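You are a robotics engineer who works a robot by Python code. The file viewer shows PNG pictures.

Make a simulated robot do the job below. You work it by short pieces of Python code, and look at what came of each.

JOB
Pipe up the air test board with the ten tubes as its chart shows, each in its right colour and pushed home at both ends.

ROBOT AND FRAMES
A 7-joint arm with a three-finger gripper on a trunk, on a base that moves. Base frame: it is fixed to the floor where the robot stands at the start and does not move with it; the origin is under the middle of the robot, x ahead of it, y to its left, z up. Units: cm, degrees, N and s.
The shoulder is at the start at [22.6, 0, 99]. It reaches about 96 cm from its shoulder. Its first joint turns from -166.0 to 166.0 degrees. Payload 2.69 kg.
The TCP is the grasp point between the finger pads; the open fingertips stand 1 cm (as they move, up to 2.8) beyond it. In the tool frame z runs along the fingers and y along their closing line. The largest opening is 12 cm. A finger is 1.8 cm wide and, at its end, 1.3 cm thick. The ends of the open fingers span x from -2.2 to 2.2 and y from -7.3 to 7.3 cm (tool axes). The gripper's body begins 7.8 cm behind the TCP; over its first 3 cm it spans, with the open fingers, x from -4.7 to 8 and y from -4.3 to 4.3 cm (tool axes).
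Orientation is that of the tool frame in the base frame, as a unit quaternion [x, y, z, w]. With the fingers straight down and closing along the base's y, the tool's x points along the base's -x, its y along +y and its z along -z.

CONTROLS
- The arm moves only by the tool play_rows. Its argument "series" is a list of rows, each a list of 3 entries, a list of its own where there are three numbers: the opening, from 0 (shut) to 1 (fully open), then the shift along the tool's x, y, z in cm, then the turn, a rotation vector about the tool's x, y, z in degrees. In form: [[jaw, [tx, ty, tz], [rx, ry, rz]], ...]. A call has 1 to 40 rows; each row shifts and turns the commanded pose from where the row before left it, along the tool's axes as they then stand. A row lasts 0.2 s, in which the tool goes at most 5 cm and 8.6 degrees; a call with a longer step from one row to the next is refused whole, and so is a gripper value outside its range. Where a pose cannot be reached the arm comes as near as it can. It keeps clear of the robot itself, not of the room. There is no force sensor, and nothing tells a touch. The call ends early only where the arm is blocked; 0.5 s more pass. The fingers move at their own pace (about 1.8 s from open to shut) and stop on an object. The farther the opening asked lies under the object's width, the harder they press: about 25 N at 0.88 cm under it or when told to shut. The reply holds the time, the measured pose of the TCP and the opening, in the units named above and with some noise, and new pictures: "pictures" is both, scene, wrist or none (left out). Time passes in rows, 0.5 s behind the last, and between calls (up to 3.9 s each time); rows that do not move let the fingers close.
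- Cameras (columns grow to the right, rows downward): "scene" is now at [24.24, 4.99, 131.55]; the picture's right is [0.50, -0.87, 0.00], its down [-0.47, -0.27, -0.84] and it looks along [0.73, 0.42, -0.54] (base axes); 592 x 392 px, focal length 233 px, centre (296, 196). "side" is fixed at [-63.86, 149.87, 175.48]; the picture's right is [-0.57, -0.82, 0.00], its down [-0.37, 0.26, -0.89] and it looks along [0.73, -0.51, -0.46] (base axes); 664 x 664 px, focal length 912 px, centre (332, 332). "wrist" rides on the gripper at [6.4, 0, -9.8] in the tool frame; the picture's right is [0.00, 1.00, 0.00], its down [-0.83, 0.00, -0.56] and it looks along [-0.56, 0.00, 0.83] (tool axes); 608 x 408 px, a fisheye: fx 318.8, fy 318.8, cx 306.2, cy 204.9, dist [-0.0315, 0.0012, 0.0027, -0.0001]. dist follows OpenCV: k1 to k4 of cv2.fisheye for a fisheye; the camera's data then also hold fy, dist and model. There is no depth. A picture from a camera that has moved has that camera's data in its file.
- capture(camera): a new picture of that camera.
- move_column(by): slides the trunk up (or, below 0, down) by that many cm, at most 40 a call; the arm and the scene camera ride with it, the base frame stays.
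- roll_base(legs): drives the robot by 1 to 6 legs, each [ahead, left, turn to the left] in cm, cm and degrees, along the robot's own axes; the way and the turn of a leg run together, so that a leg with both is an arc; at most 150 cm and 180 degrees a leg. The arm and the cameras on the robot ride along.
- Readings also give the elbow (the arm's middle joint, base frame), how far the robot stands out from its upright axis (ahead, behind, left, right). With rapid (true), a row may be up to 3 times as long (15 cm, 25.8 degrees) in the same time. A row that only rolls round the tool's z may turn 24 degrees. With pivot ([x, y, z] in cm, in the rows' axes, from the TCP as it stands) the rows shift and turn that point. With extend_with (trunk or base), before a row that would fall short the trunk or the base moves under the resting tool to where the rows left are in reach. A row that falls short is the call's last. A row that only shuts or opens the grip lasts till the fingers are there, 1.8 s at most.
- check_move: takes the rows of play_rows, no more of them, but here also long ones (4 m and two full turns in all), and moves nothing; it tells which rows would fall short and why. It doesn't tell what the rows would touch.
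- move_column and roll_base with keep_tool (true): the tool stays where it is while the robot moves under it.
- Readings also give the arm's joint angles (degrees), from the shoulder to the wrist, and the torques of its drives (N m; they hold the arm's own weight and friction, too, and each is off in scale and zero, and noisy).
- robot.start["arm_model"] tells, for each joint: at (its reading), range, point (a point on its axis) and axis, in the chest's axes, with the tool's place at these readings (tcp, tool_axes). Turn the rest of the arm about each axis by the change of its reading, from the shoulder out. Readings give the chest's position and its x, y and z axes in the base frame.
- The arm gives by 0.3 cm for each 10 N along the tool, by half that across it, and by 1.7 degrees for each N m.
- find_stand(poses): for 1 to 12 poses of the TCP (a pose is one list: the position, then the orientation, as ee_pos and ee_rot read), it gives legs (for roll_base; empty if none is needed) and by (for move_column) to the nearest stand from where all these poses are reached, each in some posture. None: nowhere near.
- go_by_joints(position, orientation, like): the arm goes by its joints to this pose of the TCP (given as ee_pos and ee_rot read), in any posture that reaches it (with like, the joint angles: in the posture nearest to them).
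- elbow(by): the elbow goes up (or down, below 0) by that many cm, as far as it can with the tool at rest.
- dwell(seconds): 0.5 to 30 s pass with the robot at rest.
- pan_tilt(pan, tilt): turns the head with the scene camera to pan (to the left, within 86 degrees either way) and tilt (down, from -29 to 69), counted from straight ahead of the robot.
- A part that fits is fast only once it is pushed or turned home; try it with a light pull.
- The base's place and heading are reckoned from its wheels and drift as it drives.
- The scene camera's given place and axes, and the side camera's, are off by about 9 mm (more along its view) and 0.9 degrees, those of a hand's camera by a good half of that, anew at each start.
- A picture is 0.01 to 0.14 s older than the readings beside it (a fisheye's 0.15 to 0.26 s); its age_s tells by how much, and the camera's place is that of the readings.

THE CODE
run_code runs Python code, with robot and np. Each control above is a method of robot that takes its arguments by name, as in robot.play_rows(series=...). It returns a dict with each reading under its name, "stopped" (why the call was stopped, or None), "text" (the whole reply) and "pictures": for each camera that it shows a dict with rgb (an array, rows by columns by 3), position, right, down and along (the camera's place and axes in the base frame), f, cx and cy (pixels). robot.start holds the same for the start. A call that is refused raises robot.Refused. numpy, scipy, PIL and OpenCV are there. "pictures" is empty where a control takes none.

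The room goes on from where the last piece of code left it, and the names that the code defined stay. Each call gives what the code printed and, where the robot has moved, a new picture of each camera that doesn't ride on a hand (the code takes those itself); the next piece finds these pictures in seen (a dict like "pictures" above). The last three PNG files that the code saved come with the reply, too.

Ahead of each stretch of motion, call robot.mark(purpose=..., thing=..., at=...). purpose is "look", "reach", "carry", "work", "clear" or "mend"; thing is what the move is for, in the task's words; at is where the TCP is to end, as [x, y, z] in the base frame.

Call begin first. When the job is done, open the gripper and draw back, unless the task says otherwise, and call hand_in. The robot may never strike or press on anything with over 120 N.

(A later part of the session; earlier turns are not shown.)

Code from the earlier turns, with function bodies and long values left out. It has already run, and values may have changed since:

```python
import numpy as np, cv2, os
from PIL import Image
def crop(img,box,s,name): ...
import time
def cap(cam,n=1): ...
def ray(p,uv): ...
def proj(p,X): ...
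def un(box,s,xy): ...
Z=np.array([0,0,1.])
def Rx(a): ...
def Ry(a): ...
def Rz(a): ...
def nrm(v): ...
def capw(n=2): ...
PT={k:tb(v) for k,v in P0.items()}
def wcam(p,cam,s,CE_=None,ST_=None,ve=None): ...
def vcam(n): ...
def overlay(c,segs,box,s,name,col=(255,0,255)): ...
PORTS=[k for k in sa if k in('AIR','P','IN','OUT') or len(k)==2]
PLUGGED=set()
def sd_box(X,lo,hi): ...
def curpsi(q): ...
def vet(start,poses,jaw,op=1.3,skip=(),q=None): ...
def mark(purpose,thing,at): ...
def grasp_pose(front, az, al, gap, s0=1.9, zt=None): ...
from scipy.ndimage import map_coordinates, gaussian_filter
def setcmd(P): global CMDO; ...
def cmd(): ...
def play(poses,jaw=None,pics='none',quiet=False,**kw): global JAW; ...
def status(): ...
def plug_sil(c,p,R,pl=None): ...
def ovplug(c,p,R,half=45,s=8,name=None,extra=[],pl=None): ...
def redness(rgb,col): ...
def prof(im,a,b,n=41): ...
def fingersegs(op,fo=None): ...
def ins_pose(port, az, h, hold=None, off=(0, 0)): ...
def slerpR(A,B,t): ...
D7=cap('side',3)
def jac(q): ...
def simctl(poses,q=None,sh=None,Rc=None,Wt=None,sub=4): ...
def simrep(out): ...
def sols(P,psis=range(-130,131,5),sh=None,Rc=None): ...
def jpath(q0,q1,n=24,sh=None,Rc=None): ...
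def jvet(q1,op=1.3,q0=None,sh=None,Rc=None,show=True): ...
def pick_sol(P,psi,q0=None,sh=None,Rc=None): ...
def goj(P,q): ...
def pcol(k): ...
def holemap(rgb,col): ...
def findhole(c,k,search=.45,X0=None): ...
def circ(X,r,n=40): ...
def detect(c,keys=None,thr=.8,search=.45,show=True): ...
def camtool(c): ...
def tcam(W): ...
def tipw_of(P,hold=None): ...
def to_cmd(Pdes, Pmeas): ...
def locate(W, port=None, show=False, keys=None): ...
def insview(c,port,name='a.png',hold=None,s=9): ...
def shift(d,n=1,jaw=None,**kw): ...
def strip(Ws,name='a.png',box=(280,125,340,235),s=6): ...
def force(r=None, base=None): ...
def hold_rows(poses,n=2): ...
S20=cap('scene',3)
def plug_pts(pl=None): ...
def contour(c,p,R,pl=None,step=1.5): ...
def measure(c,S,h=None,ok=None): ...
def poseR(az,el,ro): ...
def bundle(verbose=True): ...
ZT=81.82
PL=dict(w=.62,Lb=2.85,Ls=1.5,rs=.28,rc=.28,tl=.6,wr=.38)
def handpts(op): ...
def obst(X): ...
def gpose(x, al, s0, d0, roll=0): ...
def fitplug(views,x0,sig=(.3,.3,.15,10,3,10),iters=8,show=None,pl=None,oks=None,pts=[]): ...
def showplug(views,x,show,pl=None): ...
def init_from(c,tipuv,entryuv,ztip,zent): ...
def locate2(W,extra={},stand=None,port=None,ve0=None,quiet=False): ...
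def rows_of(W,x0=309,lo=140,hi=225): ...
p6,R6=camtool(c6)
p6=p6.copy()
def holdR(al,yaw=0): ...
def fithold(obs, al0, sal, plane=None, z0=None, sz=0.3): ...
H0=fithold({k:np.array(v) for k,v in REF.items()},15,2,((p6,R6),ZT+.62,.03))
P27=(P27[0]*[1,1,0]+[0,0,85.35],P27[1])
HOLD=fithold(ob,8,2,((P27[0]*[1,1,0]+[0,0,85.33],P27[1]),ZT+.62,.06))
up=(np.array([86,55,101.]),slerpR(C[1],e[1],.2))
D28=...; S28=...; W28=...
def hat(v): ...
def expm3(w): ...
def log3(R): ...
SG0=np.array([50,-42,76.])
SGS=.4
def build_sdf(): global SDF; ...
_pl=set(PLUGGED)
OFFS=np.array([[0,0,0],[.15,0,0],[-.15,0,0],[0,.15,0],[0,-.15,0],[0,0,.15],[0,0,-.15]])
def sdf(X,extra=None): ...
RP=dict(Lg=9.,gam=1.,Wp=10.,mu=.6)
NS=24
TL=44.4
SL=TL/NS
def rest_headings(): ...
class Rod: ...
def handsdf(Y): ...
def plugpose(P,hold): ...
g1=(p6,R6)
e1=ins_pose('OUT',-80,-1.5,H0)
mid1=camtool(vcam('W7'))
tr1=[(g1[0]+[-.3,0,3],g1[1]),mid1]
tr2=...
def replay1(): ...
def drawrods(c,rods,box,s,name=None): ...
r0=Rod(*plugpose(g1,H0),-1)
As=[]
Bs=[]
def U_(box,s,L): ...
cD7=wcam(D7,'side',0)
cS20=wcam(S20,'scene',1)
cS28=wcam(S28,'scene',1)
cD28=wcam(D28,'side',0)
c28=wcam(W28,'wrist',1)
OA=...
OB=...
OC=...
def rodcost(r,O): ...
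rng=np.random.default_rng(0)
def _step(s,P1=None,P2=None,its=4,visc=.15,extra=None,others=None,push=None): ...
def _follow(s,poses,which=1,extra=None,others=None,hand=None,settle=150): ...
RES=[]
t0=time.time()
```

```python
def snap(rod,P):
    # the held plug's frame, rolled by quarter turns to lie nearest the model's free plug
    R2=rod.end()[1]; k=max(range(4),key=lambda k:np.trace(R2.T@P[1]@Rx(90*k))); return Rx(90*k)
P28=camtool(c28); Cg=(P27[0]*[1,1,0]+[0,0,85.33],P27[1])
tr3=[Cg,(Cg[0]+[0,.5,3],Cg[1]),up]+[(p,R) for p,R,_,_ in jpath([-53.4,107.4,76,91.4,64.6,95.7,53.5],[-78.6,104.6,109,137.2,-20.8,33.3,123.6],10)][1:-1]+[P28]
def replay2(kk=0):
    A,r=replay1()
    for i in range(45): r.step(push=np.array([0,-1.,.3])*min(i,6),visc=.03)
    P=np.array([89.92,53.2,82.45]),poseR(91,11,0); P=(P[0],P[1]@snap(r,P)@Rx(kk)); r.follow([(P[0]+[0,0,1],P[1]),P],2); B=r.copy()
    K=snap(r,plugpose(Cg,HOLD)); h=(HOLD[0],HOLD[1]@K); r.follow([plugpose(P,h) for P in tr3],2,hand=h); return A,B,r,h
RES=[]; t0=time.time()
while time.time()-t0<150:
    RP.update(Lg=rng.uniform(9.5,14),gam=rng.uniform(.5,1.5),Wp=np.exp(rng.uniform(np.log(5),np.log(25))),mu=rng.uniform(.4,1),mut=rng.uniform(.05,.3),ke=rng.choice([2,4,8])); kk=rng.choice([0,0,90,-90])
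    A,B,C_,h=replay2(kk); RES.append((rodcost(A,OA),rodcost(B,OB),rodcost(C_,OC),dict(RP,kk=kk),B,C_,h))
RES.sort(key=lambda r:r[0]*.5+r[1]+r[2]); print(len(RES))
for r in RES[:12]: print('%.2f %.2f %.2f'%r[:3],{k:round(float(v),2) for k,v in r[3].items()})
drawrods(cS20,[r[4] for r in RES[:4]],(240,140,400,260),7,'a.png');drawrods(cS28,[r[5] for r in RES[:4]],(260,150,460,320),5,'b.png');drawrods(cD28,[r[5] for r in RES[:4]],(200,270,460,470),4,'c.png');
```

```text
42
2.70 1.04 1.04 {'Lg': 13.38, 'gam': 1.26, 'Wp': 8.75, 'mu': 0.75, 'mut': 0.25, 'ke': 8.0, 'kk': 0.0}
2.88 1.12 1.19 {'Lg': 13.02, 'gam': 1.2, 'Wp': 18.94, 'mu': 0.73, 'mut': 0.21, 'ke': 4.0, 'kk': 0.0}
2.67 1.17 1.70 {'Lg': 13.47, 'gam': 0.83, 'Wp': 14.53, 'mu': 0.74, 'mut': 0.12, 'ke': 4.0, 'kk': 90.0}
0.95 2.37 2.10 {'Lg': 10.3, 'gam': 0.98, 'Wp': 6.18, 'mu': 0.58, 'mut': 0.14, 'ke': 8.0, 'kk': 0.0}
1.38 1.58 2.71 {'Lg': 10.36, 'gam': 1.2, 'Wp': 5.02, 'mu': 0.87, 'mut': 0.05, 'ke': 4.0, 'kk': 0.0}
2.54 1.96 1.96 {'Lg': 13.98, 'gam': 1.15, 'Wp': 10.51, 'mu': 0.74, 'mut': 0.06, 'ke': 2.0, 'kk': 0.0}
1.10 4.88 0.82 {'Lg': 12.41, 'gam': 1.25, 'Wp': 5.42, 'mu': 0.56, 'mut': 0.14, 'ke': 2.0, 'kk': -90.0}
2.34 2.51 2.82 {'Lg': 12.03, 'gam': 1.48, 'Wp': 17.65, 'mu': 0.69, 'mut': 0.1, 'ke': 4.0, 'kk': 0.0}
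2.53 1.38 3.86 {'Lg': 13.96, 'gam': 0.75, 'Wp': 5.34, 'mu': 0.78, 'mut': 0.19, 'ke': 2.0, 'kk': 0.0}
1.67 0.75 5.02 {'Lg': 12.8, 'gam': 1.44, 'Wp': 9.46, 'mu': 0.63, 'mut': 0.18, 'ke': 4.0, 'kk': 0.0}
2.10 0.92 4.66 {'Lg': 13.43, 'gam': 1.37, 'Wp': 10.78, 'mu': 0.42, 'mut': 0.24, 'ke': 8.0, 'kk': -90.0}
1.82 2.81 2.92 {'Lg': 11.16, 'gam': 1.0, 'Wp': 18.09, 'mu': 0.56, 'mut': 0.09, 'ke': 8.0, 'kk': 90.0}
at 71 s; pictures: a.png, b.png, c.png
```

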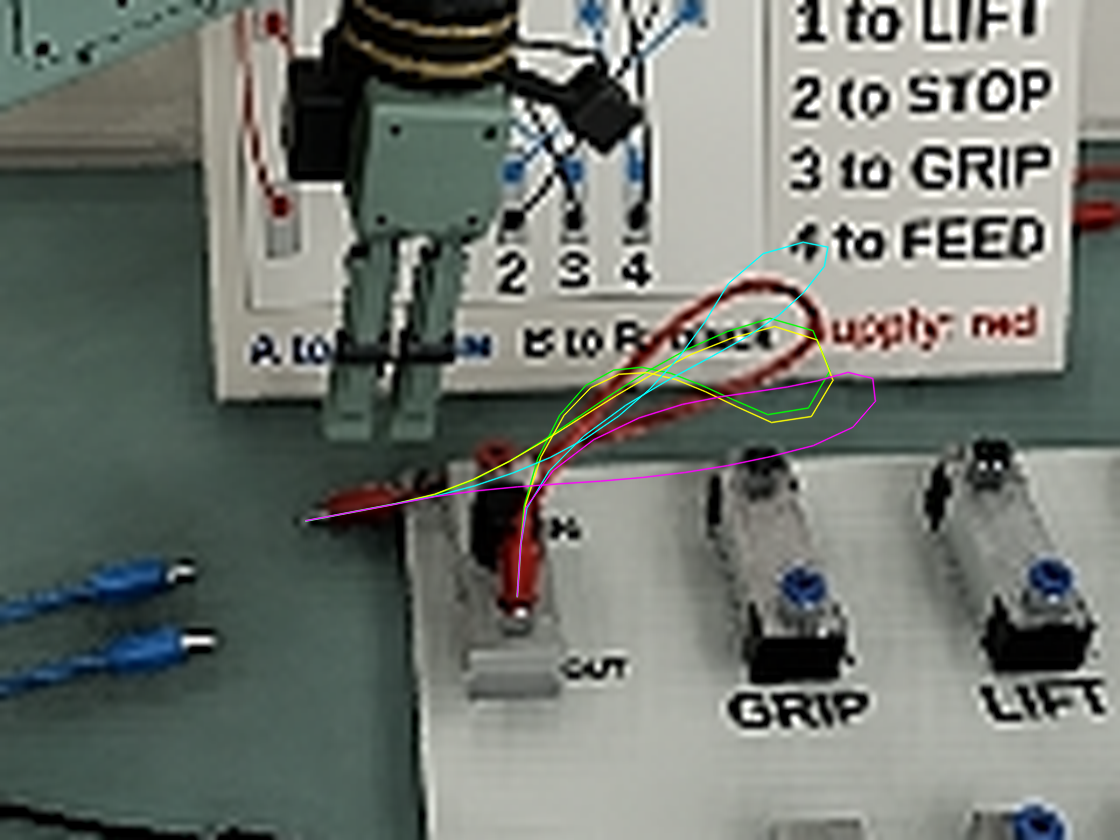

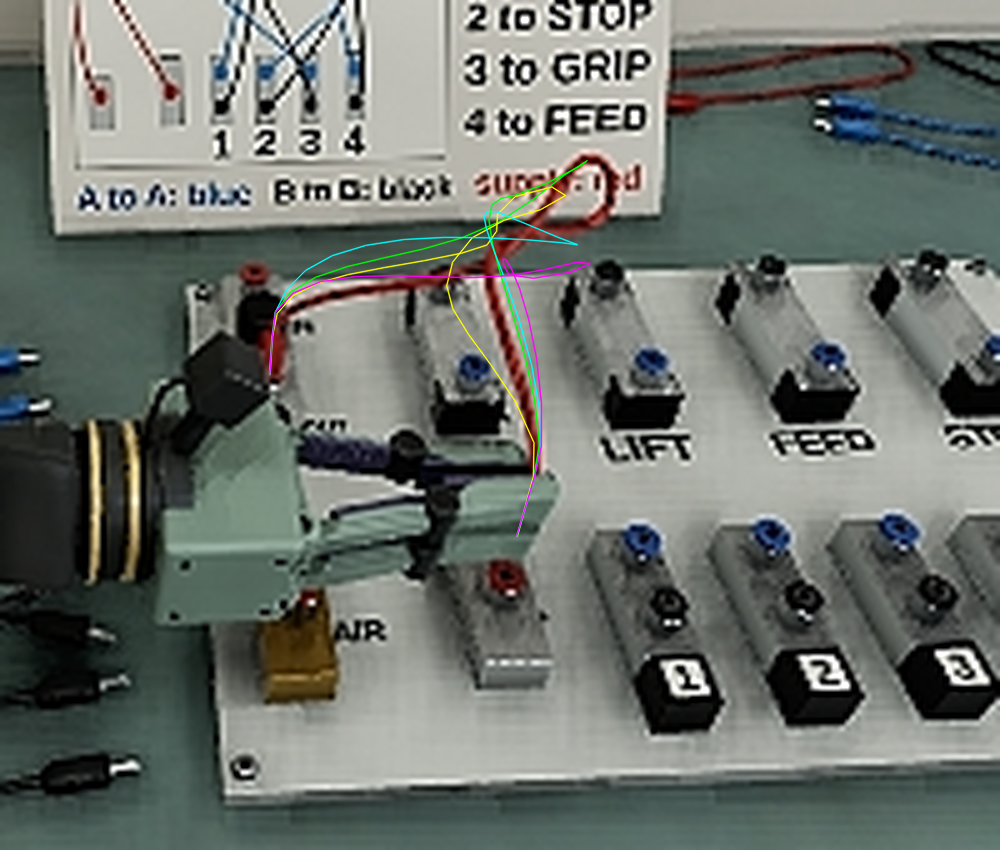

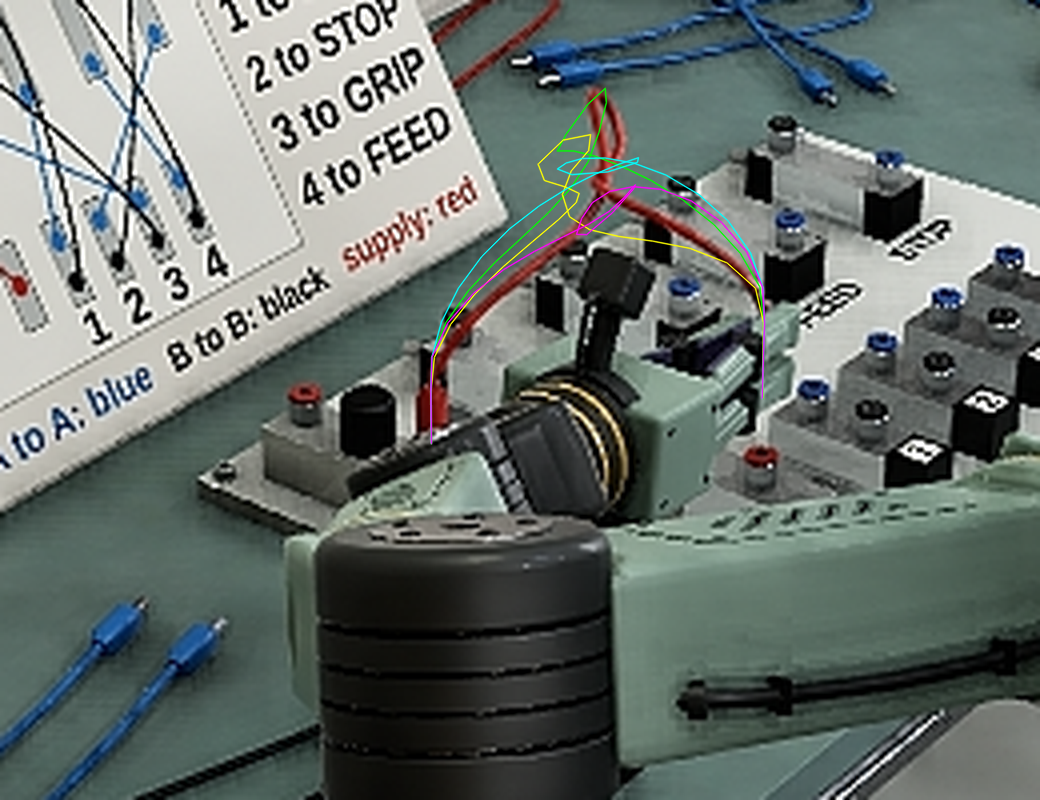

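```python
RP.update(Lg=12.4,gam=1.2,Wp=6.,mu=.65,mut=.15,ke=2.)
best=[r for r in RES if abs(r[3]['Lg']-12.41)<.01][0]; ROD1=best[5].copy(); H1=best[6]
def portpose(k,spin): return PT[k]+[0,0,.03],Rz(spin)@Ry(90)
def neutral(a,b,tw=0,lean=1):
    d=PT[b]-PT[a]; az=np.degrees(np.arctan2(d[1],d[0]))
    for sp in range(0,360,90):
        r=Rod(*portpose(a,az+sp),1); e=r.end()[0]-r.p1
        if nrm(e*[1,1,0])@nrm(d*[1,1,0])>.9: break
    R2=r.end()[1]; R2=min([portpose(b,az+s)[1] for s in range(0,360,90)],key=lambda R:-np.trace(R.T@R2))
    P=(PT[b]+[0,0,.03],R2); side=np.cross(Z,nrm(d*[1,1,0]))*lean
    for t in np.linspace(0,1,60): r.step(None,(r.end()[0]+nrm(P[0]-r.end()[0]+1e-6)*min(.5,np.linalg.norm(P[0]-r.end()[0])),Rz(tw*t)@R2),push=side*1.5*t,visc=.1)
    r.follow([(P[0],Rz(tw)@R2)],2,settle=200); return r
def plotrods(rods,name,cols=None,trail=False,ends=True):
    s=11; W_,H_=int(128*s),int(72*s); im=np.full((H_+int(34*s),W_,3),235,np.uint8)
    top=lambda X:np.stack([(87-X[...,1])*s,(123-X[...,0])*s],-1); fr=lambda X:np.stack([(87-X[...,1])*s,H_+(113-X[...,2])*s],-1)
    def pl(q,col,t=1,cl=False): cv2.polylines(im,[np.round(q*8).astype(np.int32)],cl,col,t,cv2.LINE_AA,3)
    for lo,hi in[([55.4,-37.2],[120.3,84.8]),([59.9,-2.1],[92,50]),([98.4,16.6],[113.4,58.7])]: pl(top(np.array([[lo[0],lo[1],0],[lo[0],hi[1],0],[hi[0],hi[1],0],[hi[0],lo[1],0]])),(120,120,120),1,True)
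    pl(fr(np.array([[0,-37,ZT],[0,85,ZT]])),(120,120,120))
    for k in PORTS:
        for f in(top,fr): cv2.circle(im,tuple(np.round(f(PT[k])).astype(int).tolist()),8,{'red':(220,0,0),'blue':(0,80,230),'black':(0,0,0)}[pcol(k)],1)
    cols=cols or [(0,160,0),(200,0,200),(230,120,0),(0,150,200),(120,60,0),(90,90,90),(200,0,0),(0,0,200)]*3
    for r,col in zip(rods,cols):
        X=r.pts(); X=np.vstack([r.p1,X[:NS+1],X[-2]])
        for f in(top,fr): pl(f(X),col,2); pl(f(X[-2:]),col,6)
        if trail and r.log: pl(top(np.array([L[-1] for L in r.log])),col,1)
        for i in(6,12,18): q=top(X[i+1]); cv2.putText(im,'%.0f'%X[i+1][2],(int(q[0])+3,int(q[1])-3),0,.4,col,1)
    Image.fromarray(im).save(name)
NR=[neutral(a,b,0,l) for a,b,l in[('OUT','P',-1),('IN','AIR',-1),('GA','3A',-1),('GB','3B',1),('LA','1A',-1),('FB','4B',1),('SA','2A',1)]]
r=ROD1.copy(); r.follow([plugpose(ins_pose('P',-86,-1.5),H1)],2,hand=H1); r.follow([r.end()],2)
plotrods(NR+[r],'a.png')
```

```text
at 71 s; pictures: a.png
```

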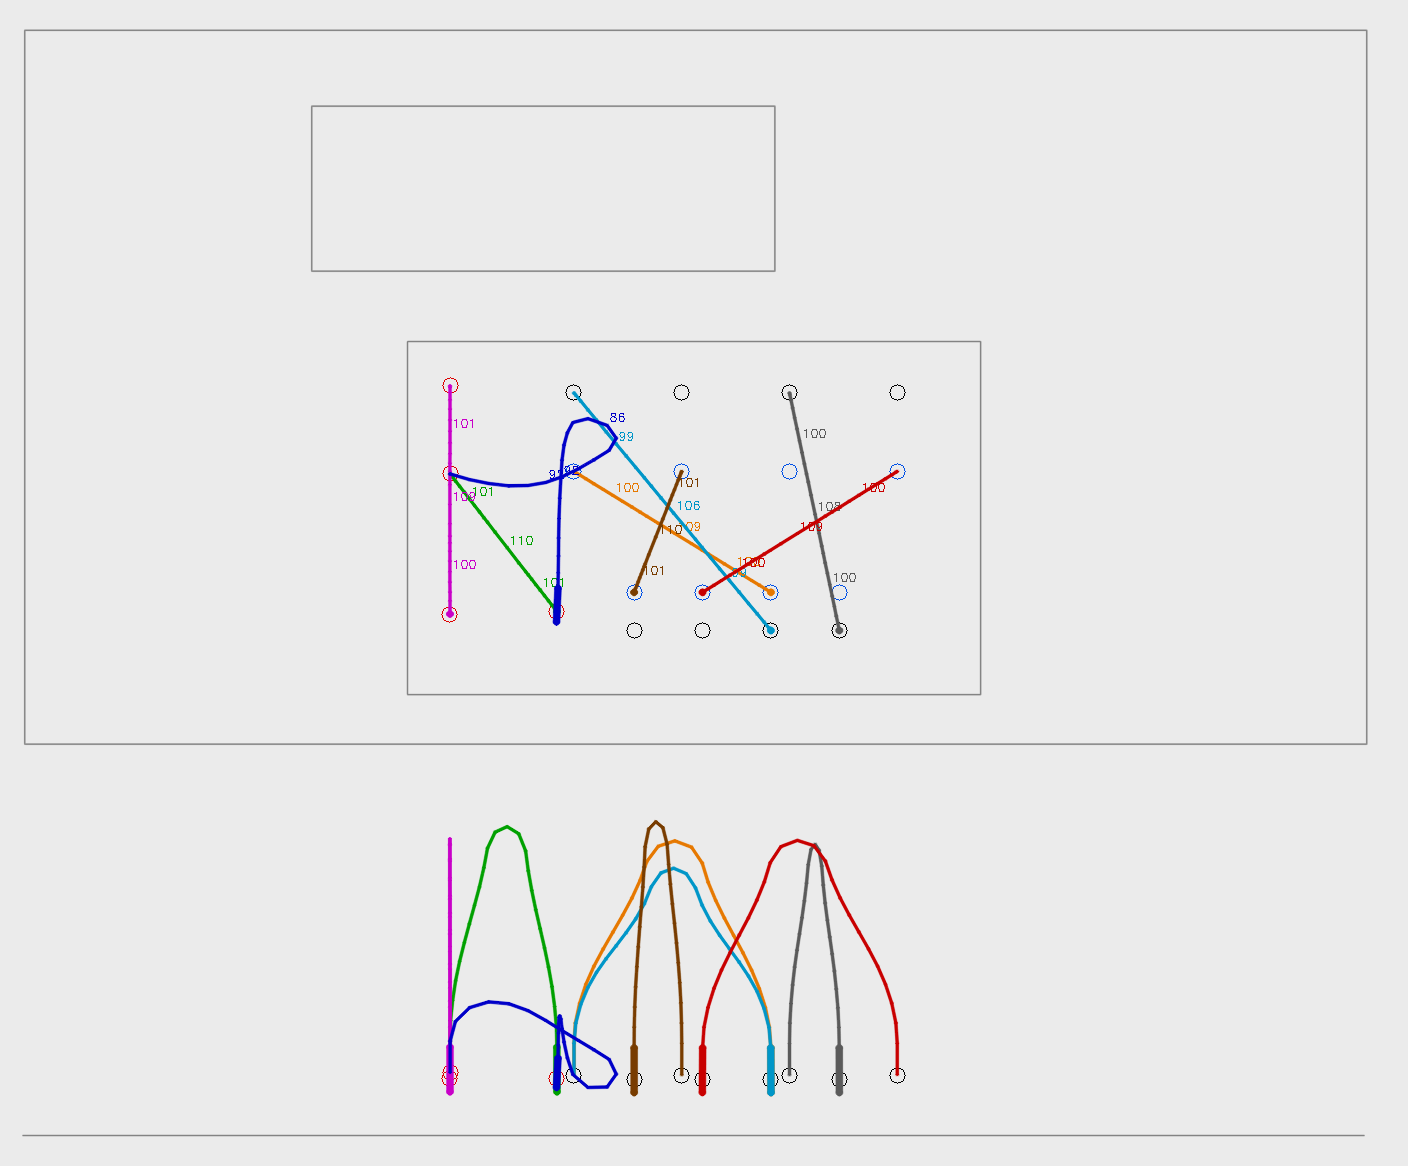

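```python
def energy(r):
    x=log3(r.Q0.transpose(0,2,1)@r.R[:-1].transpose(0,2,1)@r.R[1:]); return .5*RP['Lg']**3/SL*(x**2*[RP['gam'],1,1]).sum(),np.degrees(x[:,0].sum())
def rrep(r): X=r.pts(); return 'apex %s minz %.1f E %.0f tw %.0f'%(np.round(X[NS//2]),X[3:NS-2,2].min(),*energy(r))
cands=[x for x in RES if x[2]<1.3]
for x in cands:
    r0=x[5]; print(x[3]); P=r0.end(); P=(plugpose(P28,x[6]))
    for sg in(1,-1):
        r=r0.copy()
        for k in range(1,7):
            r.follow([(P[0],Rz(sg*(90*k-45))@P[1]),(P[0],Rz(sg*90*k)@P[1])],2,settle=60); print('  ',sg*90*k,rrep(r))
            if sg==-1 and k==2: break
for tw in(-180,-135,-90,-45,45,90,135,180): print(tw,rrep(neutral('OUT','P',tw,0)),'|',rrep(neutral('GA','3A',tw,0)))
```

```text
{'Lg': 13.375527272789983, 'gam': 1.2602221564048732, 'Wp': np.float64(8.749280364200049), 'mu': 0.7489486923429844, 'mut': 0.2532807796101631, 'ke': np.int64(8), 'kk': np.int64(0)}
   90 apex [ 68.  52. 103.] minz 95.3 E 677 tw -156
   180 apex [ 72.  49. 107.] minz 95.4 E 904 tw -211
   270 apex [ 83.  35. 104.] minz 95.4 E 1254 tw -176
   360 apex [83. 31. 95.] minz 94.4 E 1595 tw -162
   450 apex [ 73.  50. 109.] minz 95.9 E 216 tw 50
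   540 apex [78. 33. 91.] minz 91.2 E 977 tw 40
   -90 apex [67. 47. 87.] minz 87.1 E 2256 tw 196
   -180 apex [78. 33. 91.] minz 91.2 E 977 tw 40
{'Lg': 13.021933725569642, 'gam': 1.1986461570509097, 'Wp': np.float64(18.941649576626258), 'mu': 0.7267445456330803, 'mut': 0.2143756512874384, 'ke': np.int64(4), 'kk': np.int64(0)}
   90 apex [80. 31. 95.] minz 94.5 E 834 tw 104
   180 apex [ 72.  49. 107.] minz 95.4 E 904 tw -211
   270 apex [ 83.  35. 104.] minz 95.4 E 1255 tw -176
   360 apex [83. 31. 95.] minz 94.4 E 1595 tw -162
   450 apex [ 73.  50. 109.] minz 95.9 E 216 tw 50
   540 apex [78. 33. 91.] minz 91.2 E 977 tw 40
   -90 apex [68. 44. 85.] minz 84.6 E 2419 tw -205
   -180 apex [68. 47. 91.] minz 90.8 E 1005 tw 36
{'Lg': 12.408589508322084, 'gam': 1.248181120241949, 'Wp': np.float64(5.421925631835073), 'mu': 0.561318503213314, 'mut': 0.1422583034149434, 'ke': np.int64(2), 'kk': np.int64(-90)}
   90 apex [ 68.  52. 103.] minz 95.3 E 677 tw -156
   180 apex [ 72.  49. 107.] minz 95.4 E 904 tw -211
   270 apex [ 83.  35. 104.] minz 95.4 E 1254 tw -176
   360 apex [83. 31. 95.] minz 94.4 E 1595 tw -162
   450 apex [ 73.  50. 109.] minz 95.9 E 216 tw 50
   540 apex [78. 33. 91.] minz 91.2 E 977 tw 40
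   -90 apex [67. 45. 86.] minz 85.9 E 2318 tw 195
   -180 apex [78. 33. 91.] minz 91.2 E 977 tw 40
-180 apex [ 68.  52. 103.] minz 94.8 E 387 tw 31 | apex [ 65.  33. 100.] minz 94.6 E 462 tw 48
-135 apex [ 68.  50. 106.] minz 95.0 E 257 tw 36 | apex [ 66.  32. 103.] minz 94.7 E 340 tw 49
-90 apex [ 69.  47. 108.] minz 95.2 E 157 tw 31 | apex [ 68.  31. 106.] minz 95.0 E 241 tw 40
-45 apex [ 71.  44. 109.] minz 95.3 E 93 tw 18 | apex [ 71.  28. 108.] minz 95.1 E 176 tw 23
45 apex [ 76.  38. 109.] minz 95.3 E 93 tw -18 | apex [ 78.  24. 108.] minz 95.1 E 176 tw -23
90 apex [ 78.  36. 108.] minz 95.2 E 157 tw -31 | apex [ 82.  22. 106.] minz 95.0 E 241 tw -40
135 apex [ 81.  34. 106.] minz 95.0 E 257 tw -36 | apex [ 84.  21. 103.] minz 94.7 E 340 tw -49
180 apex [ 82.  33. 103.] minz 94.8 E 387 tw -31 | apex [ 86.  21. 100.] minz 94.6 E 462 tw -48
at 71 s; pictures: none, as the robot has not moved
```

```python
def segseg(A,D,B,E):
    r=A-B; a=(D*D).sum(1);e=(E*E).sum(1);b=(D*E).sum(1);c=(D*r).sum(1);f=(E*r).sum(1)
    u=np.clip((b*f-c*e)/(a*e-b*b+1e-6),0,1); v=np.clip((b*u+f)/e,0,1); u=np.clip((b*v-c)/a,0,1); return u,v,r+u[:,None]*D-v[:,None]*E
def _step(s,P1=None,P2=None,its=3,visc=.15,extra=None,others=None,push=None):
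    Xp=s.pts(); EI=RP['Lg']**3; n=NS+1; M=len(Xp)
    if P1 is not None: s.p1=np.array(P1[0],float); s.R[0]=P1[1]@Rz(180)
    wt=np.r_[SL/2,np.full(NS-1,SL),SL/2,np.zeros(len(s.PP)-1),RP['Wp']]; kc=1500.; K=np.diag([RP['gam'],1,1])*EI/SL; ks=np.ones(n); ks[[0,-1]]=RP.get('ke',2.)
    mask=np.zeros((M,n)); mask[:NS+1,:NS]=np.tril(np.ones((NS+1,NS)),-1); mask[NS+1:,:]=1
    mu=np.r_[np.full(NS+1,RP.get('mut',.3)),np.full(len(s.PP),RP['mu'])]; vw=visc*np.minimum(wt,6)+.01; idx=np.arange(n)
    for it in range(its):
        X=s.pts(); arm=np.zeros((M,n,3)); arm[:,:NS]=s.R[1:-1,:,0]*SL; arm[NS+1:,NS]=s.PP@s.R[-1].T
        J=(-hat(arm)*mask[...,None,None]).transpose(0,2,1,3).reshape(M,3,3*n)
        dX=X-Xp; W=np.eye(3)*vw[:,None,None]; g=dX*vw[:,None]; g[:,2]+=wt
        if push is not None: g[NS//2]-=push
        d,nr=sdf(X,extra); pen=.26-d; act=pen>-.03; act[:2]=False
        if P2 is not None: act[NS-1:]=False
        pen=np.clip(pen,-.03,.25); NN=nr[:,:,None]*nr[:,None,:]; W+=NN*(kc*act*np.where(pen>0,1,.3))[:,None,None]; f=kc*np.maximum(pen,0)*act; g-=nr*f[:,None]
        s.N=.6*s.N+.4*np.minimum(f,60)
        dt=dX-nr*(dX*nr).sum(1,keepdims=True); kf=mu*s.N*act/np.maximum(np.linalg.norm(dt,axis=1),.03); W+=(np.eye(3)-NN)*kf[:,None,None]; g+=dt*kf[:,None]
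        if P2 is not None:
            T=P2[0]-P2[1][:,0]*PL['Lb']+s.PP@P2[1].T; W[NS+1:]+=np.eye(3)*3000; g[NS+1:]+=3000*(X[NS+1:]-T)
        Jf=J.reshape(-1,3*n); H=Jf.T@(W@J).reshape(-1,3*n); G=Jf.T@g.ravel()
        A=X[:NS];Dv=X[1:NS+1]-A; mid=A+Dv/2; CJ=[];CL=[]
        for B,Dw,own in [(A,Dv,True)]+([(others[0],others[1],False)] if others is not None else []):
            near=np.linalg.norm(mid[:,None]-(B+Dw/2)[None],axis=-1)<SL+1.4
            if own: near=np.triu(near,3)
            i,j=np.nonzero(near)
            if len(i)==0: continue
            u,v,w=segseg(A[i],Dv[i],B[j],Dw[j]); L=np.linalg.norm(w,axis=1)+1e-9; k=L<1.6
            if not k.any(): continue
            i,j,u,v,w,L=i[k],j[k],u[k,None,None],v[k,None,None],w[k],L[k]
            jr=np.einsum('ka,kab->kb',w/L[:,None],(1-u)*J[i]+u*J[i+1]-(((1-v)*J[j]+v*J[j+1]) if own else 0)); CJ.append(jr);CL.append(np.c_[L,np.full(len(L),2500. if own else RP.get('ko',150.))])
        r=log3(s.Q0.transpose(0,2,1)@s.R[:-1].transpose(0,2,1)@s.R[1:]); Rr=s.R[1:]; KW=Rr@K@Rr.transpose(0,2,1)*ks[:,None,None]; m=(Rr@(r@K)[...,None])[...,0]*ks[:,None]
        H4=H.reshape(n,3,n,3); G=G.reshape(n,3)
        H4[idx,:,idx,:]+=KW+np.eye(3)*EI/SL*.02; G+=m; G[:-1]-=m[1:]; H4[idx[:-1],:,idx[:-1],:]+=KW[1:]; H4[idx[:-1],:,idx[1:],:]-=KW[1:]; H4[idx[1:],:,idx[:-1],:]-=KW[1:]
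        G=G.ravel(); w=-np.linalg.solve(H,G); w*=min(1,.3/(np.abs(Jf@w).max()+1e-9))
        if CJ:
            CJ=np.vstack(CJ);CL=np.vstack(CL); a=np.zeros(len(CL),bool)
            for k in range(3):
                a2=a|(CL[:,0]+CJ@w<.75)
                if (a2==a).all(): break
                a=a2; Ja=CJ[a]*CL[a,1:]; w=-np.linalg.solve(H+CJ[a].T@Ja,G-Ja.T@(.75-CL[a,0])); w*=min(1,.3/(np.abs(Jf@w).max()+1e-9))
        s.R[1:]=expm3(w.reshape(n,3))@s.R[1:]
    return np.abs(s.pts()-Xp).max()
Rod.step=_step
def link(r):
    X=r.pts()[:NS+1]; X=np.vstack([X[0]-r.R[0][:,0]*6,X,X[-1]+r.R[-1][:,0]*6]); n=len(X)-1; i,j=np.triu_indices(n,2)
    a,b,c,d=X[j]-X[i],X[j+1]-X[i],X[j+1]-X[i+1],X[j]-X[i+1]
    def sa_(a,b,c):
        la,lb,lc=[np.linalg.norm(x,axis=1) for x in(a,b,c)]; return 2*np.arctan2((a*np.cross(b,c)).sum(1),la*lb*lc+(a*b).sum(1)*lc+(b*c).sum(1)*la+(c*a).sum(1)*lb)
    wr=-(sa_(a,b,c)+sa_(a,c,d)).sum()/(2*np.pi)
    tw=log3(r.R[:-1].transpose(0,2,1)@r.R[1:])[:,0].sum()/(2*np.pi); return round(wr*360),round(tw*360)
RES=[]; t0=time.time()
for kk in(0,-90,90):
  for Lg,gam in[(12.4,1.2),(13.2,1.2),(12,1.0)]:
    RP.update(Lg=Lg,gam=gam); A,B,C_,h=replay2(kk); RES.append((rodcost(A,OA),rodcost(B,OB),rodcost(C_,OC),dict(RP,kk=kk),B,C_,h)); print('%.2f %.2f %.2f'%RES[-1][:3],kk,Lg,gam,link(B),link(C_),rrep(C_))
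print(time.time()-t0); RP.update(Lg=12.4,gam=1.2); print(link(neutral('OUT','P',90,0)))
RES.sort(key=lambda r:r[2]); drawrods(cS28,[r[5] for r in RES[:4]],(260,150,460,320),5,'b.png');drawrods(cD28,[r[5] for r in RES[:4]],(200,270,460,470),4,'c.png');
```

```text
0.97 4.29 2.77 0 12.4 1.2 (738, 228) (-15, -15) apex [ 80.  39. 110.] minz 95.9 E 146 tw -18
1.27 4.50 4.04 0 13.2 1.2 (794, 201) (-353, -31) apex [67. 51. 98.] minz 95.6 E 827 tw -24
0.87 1.24 1.20 0 12 1.0 (170, 98) (445, 234) apex [ 83.  32. 100.] minz 95.1 E 927 tw 232
0.97 6.28 4.04 -90 12.4 1.2 (-242, -107) (719, 233) apex [ 74.  47. 108.] minz 95.3 E 1882 tw 233
1.27 6.22 4.04 -90 13.2 1.2 (-249, -109) (211, 27) apex [ 70.  52. 105.] minz 95.9 E 533 tw 30
0.87 3.72 2.34 -90 12 1.0 (-119, -27) (-81, -37) apex [ 84.  35. 106.] minz 95.8 E 311 tw -41
0.97 4.84 3.46 90 12.4 1.2 (1182, 311) (39, 24) apex [ 73.  48. 110.] minz 95.9 E 122 tw 23
1.27 3.65 2.80 90 13.2 1.2 (831, 289) (-323, 28) apex [78. 33. 92.] minz 92.0 E 1155 tw 21
0.87 0.71 2.52 90 12 1.0 (251, 116) (515, 258) apex [ 82.  37. 106.] minz 95.2 E 1147 tw 256
26.934718370437622
(-57, -29)
at 71 s; pictures: b.png, c.png
```

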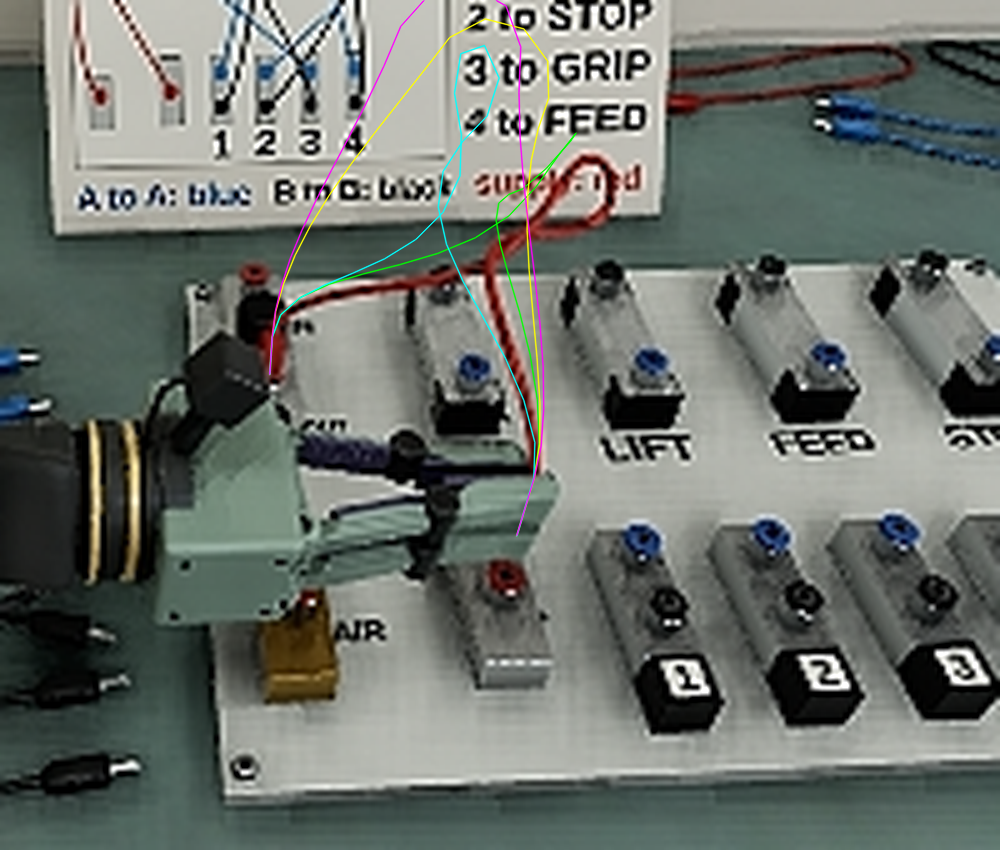

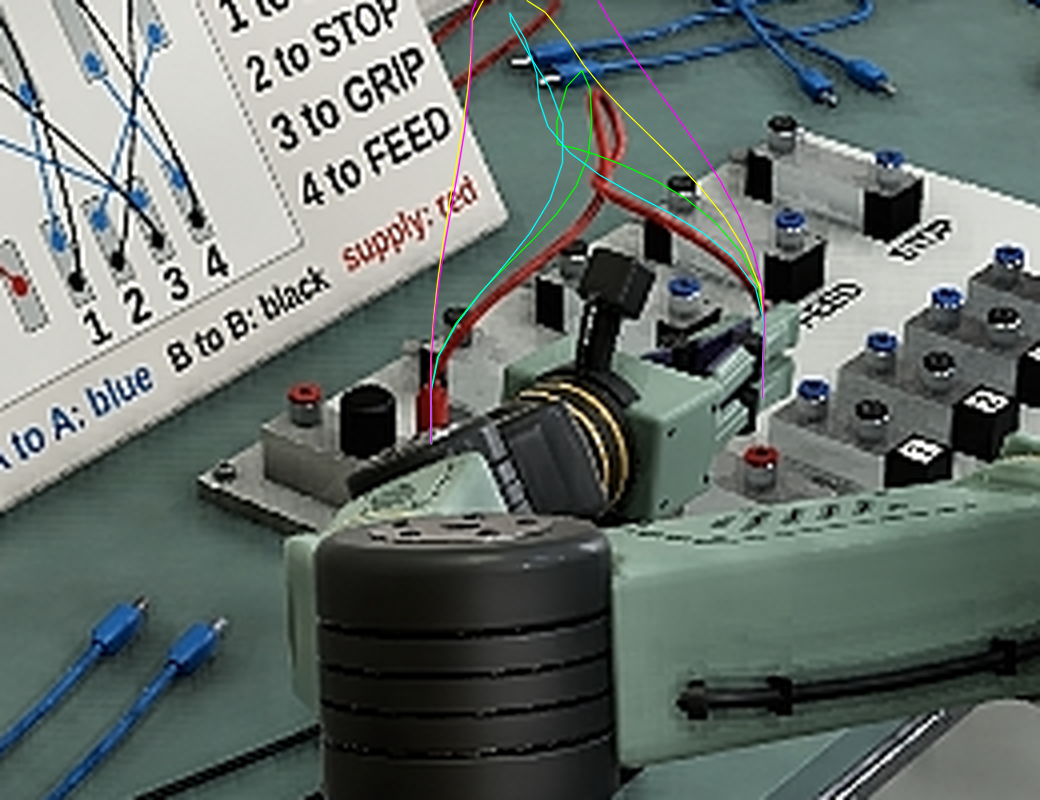

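```python
PP1=plugpose(e1,H0); PP2=plugpose(P28,HOLD)
OC=OC[:2]+[(c28,U_((0,0),2.5,[(745,310),(650,235),(500,197),(380,192),(262,207),(318,180),(252,98),(285,180),(270,270),(170,430),(95,600),(75,720),(100,810)]))]
def wound(nq,push=(1.2,-1.5,0)):
    r=Rod(*PP1,-1); K=snap(r,PP2); R2=PP2[1]@K
    r.follow([(r.end()[0]+[-3,-1,2],R2),(PP2[0],R2)],2,settle=5); l0=sum(link(r)); out={}
    for k in range(1,nq+1):
        for t in np.linspace(0,1,25)[1:]: r.step(None,(PP2[0],Rz(-90*(k-1+t))@R2),push=np.array(push)*min(1,k/2),visc=.08)
        if k>=4: r2=r.copy(); r2.follow([(PP2[0],Rz(-90*k)@R2)],2,settle=80); out[k]=(r2,(HOLD[0],P28[1].T@Rz(-90*k)@R2))
    return l0,out
RES=[]; t0=time.time()
for Lg in(10.5,11.5,12.5):
  for gam in(.7,1.,1.3):
    RP.update(Lg=Lg,gam=gam); l0,out=wound(8)
    print(Lg,gam,l0,[(k,sum(link(r)),round(rodcost(r,OC),2)) for k,(r,h) in out.items()]); RES+=[(rodcost(r,OC),dict(RP),r,h,k) for k,(r,h) in out.items()]
print(time.time()-t0); RES.sort(key=lambda r:r[0]); drawrods(cS28,[r[2] for r in RES[:3]],(260,150,460,320),5,'b.png');drawrods(cD28,[r[2] for r in RES[:3]],(200,270,460,470),4,'c.png');drawrods(c28,[r[2] for r in RES[:3]],(0,0,608,408),2,'a.png');
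```

```text
10.5 0.7 -294 [(4, 52, np.float64(3.23)), (5, 153, np.float64(4.45)), (6, 239, np.float64(4.5)), (7, 332, np.float64(4.46)), (8, 420, np.float64(4.52))]
10.5 1.0 -289 [(4, 53, np.float64(3.25)), (5, 152, np.float64(4.52)), (6, 239, np.float64(4.53)), (7, 331, np.float64(4.45)), (8, 418, np.float64(4.4))]
10.5 1.3 -283 [(4, 53, np.float64(3.26)), (5, 152, np.float64(4.56)), (6, 240, np.float64(4.55)), (7, 331, np.float64(4.43)), (8, 417, np.float64(4.19))]
11.5 0.7 -295 [(4, 59, np.float64(3.27)), (5, 150, np.float64(3.4)), (6, 239, np.float64(3.7)), (7, 332, np.float64(3.78)), (8, 422, np.float64(3.98))]
11.5 1.0 -292 [(4, 60, np.float64(3.26)), (5, 151, np.float64(3.48)), (6, 239, np.float64(3.88)), (7, 332, np.float64(3.93)), (8, 419, np.float64(4.08))]
11.5 1.3 -287 [(4, 60, np.float64(3.25)), (5, 151, np.float64(3.58)), (6, 239, np.float64(3.96)), (7, 331, np.float64(4.02)), (8, 417, np.float64(3.84))]
12.5 0.7 -295 [(4, 60, np.float64(3.28)), (5, 149, np.float64(3.24)), (6, 237, np.float64(3.29)), (7, 332, np.float64(3.4)), (8, 421, np.float64(3.65))]
12.5 1.0 -293 [(4, 60, np.float64(3.27)), (5, 149, np.float64(3.27)), (6, 238, np.float64(3.41)), (7, 332, np.float64(3.47)), (8, 420, np.float64(3.59))]
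12.5 1.3 -290 [(4, 59, np.float64(3.26)), (5, 149, np.float64(3.3)), (6, 238, np.float64(3.52)), (7, 331, np.float64(3.53)), (8, 418, np.float64(3.41))]
4.727140188217163
at 71 s; pictures: b.png, c.png, a.png
```

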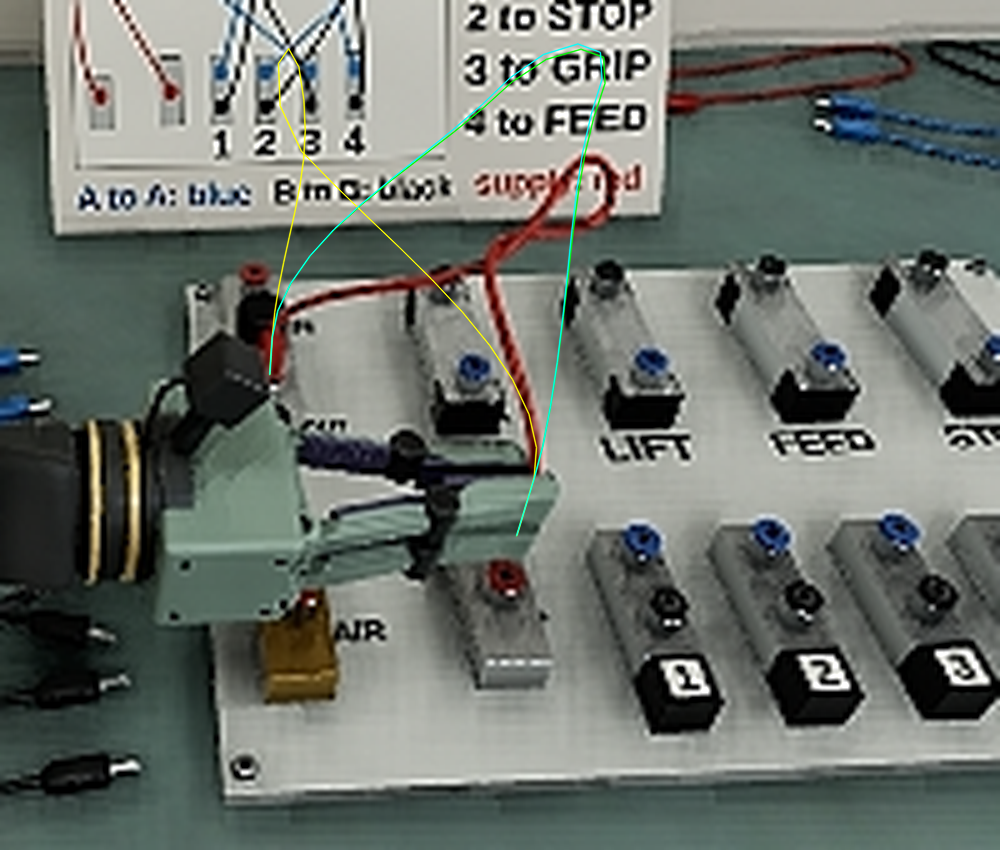

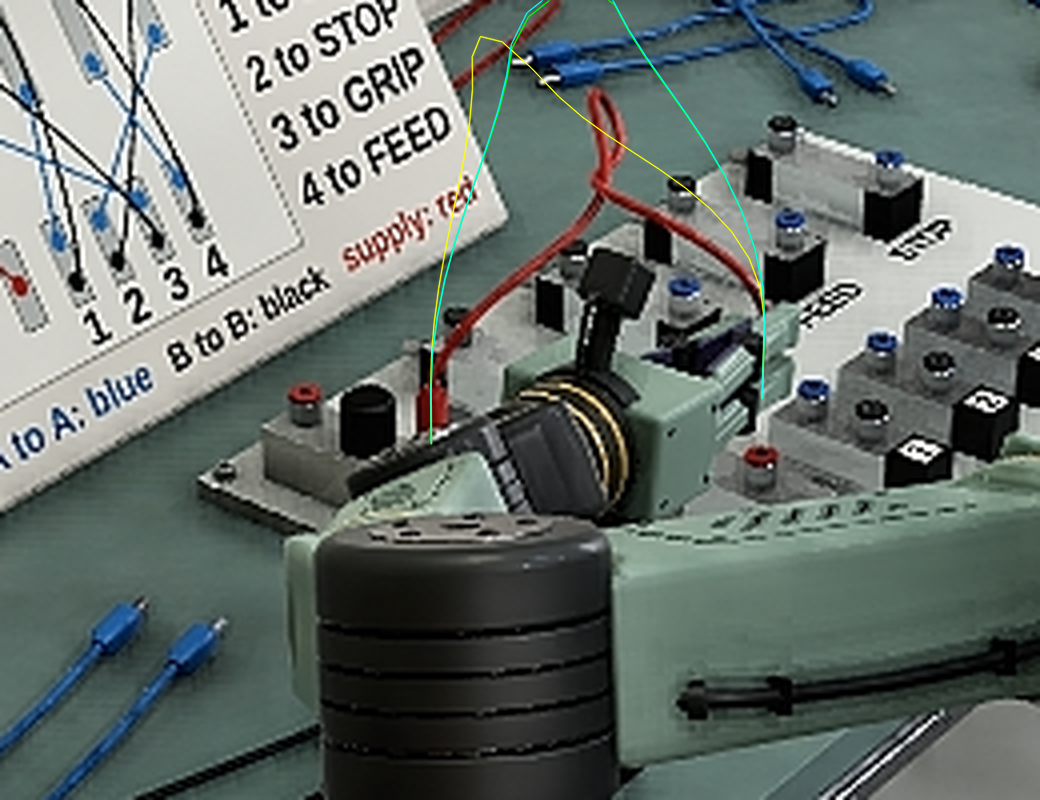

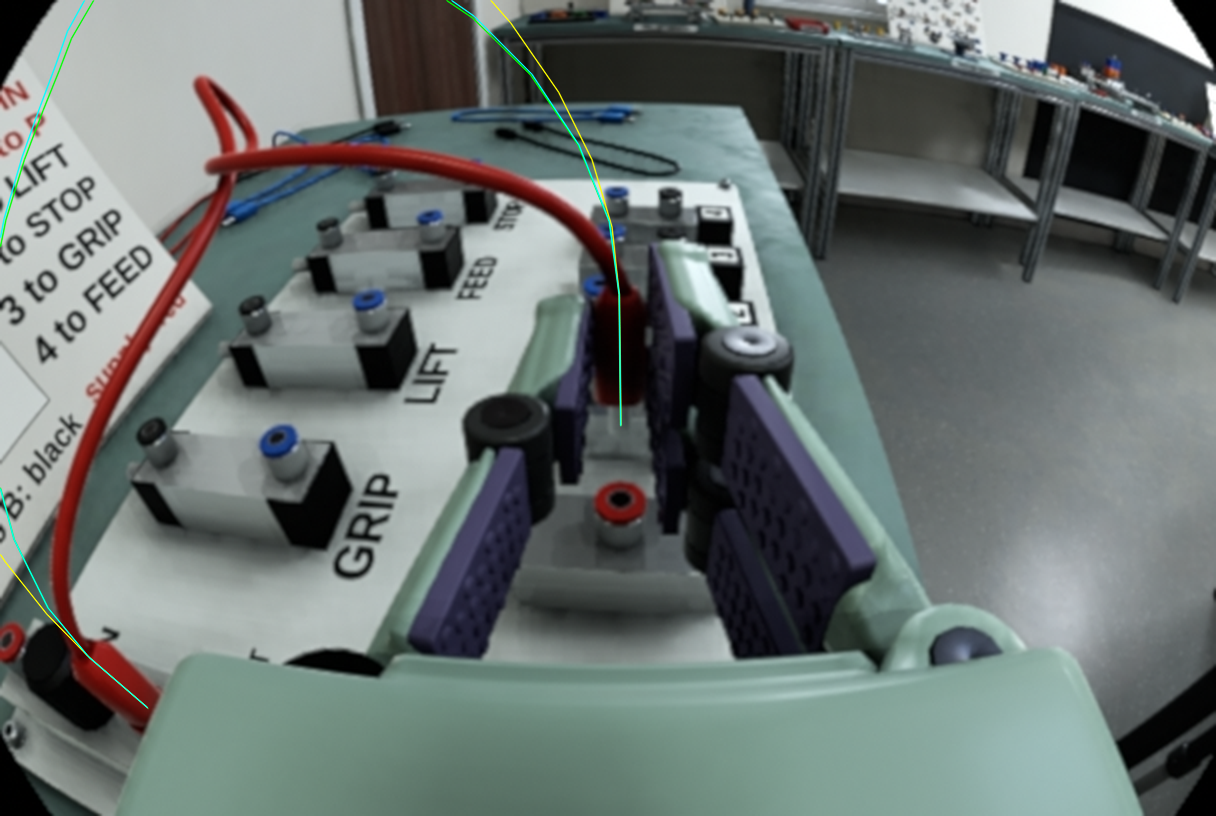

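```python
import inspect, time
Sx=cap('scene'); Dx=cap('side'); Wx=capw(1)
Image.fromarray(Sx['rgb']).resize((1184,784),Image.LANCZOS).save('a.png')
crop(Dx['rgb'],(200,200,520,480),4,'b.png')
Image.fromarray(Wx['rgb']).resize((1216,816),Image.LANCZOS).save('c.png')
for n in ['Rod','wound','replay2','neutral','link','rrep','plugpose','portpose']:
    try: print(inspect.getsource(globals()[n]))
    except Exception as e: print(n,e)
```

```text
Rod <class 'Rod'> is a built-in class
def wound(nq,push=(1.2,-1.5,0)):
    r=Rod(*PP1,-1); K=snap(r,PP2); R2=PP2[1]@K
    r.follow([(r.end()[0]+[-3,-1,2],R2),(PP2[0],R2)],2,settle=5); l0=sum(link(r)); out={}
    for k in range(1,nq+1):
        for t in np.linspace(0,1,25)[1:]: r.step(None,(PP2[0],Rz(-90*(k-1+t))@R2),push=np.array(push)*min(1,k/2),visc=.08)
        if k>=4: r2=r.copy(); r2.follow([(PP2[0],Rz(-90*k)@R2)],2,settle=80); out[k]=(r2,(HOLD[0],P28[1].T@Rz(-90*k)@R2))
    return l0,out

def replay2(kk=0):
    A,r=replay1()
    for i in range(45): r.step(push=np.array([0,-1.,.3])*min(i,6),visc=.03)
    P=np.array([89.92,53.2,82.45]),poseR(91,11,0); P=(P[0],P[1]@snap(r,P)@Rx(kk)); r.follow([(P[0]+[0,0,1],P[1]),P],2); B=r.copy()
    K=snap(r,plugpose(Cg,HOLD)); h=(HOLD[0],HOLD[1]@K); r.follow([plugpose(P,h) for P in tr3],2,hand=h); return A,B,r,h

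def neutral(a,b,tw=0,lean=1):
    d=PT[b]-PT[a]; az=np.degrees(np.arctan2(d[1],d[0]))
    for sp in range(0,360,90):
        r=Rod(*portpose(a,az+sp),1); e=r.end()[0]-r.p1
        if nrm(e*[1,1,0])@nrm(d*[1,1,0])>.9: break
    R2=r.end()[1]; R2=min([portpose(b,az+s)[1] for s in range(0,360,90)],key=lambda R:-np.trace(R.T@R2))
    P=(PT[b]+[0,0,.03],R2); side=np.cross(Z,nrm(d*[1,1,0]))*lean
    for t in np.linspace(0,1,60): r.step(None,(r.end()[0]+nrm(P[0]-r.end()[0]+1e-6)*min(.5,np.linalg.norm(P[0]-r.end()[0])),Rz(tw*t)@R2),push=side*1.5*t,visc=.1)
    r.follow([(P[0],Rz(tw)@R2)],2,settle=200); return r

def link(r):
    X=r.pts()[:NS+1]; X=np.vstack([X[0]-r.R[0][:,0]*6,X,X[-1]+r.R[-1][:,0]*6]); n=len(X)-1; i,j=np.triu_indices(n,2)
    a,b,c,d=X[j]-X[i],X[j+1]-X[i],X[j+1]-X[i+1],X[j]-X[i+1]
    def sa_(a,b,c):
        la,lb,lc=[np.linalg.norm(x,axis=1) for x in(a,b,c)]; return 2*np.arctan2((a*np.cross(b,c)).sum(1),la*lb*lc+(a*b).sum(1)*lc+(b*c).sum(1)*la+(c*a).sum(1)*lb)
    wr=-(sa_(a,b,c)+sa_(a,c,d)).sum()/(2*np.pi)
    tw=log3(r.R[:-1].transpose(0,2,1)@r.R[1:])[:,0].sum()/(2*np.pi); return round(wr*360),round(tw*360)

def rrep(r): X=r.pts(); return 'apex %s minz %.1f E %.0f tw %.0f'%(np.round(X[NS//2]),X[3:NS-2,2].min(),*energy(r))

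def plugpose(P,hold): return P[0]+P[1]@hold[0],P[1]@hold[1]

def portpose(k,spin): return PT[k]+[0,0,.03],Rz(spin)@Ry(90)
at 71 s; pictures: a.png, b.png, c.png
```

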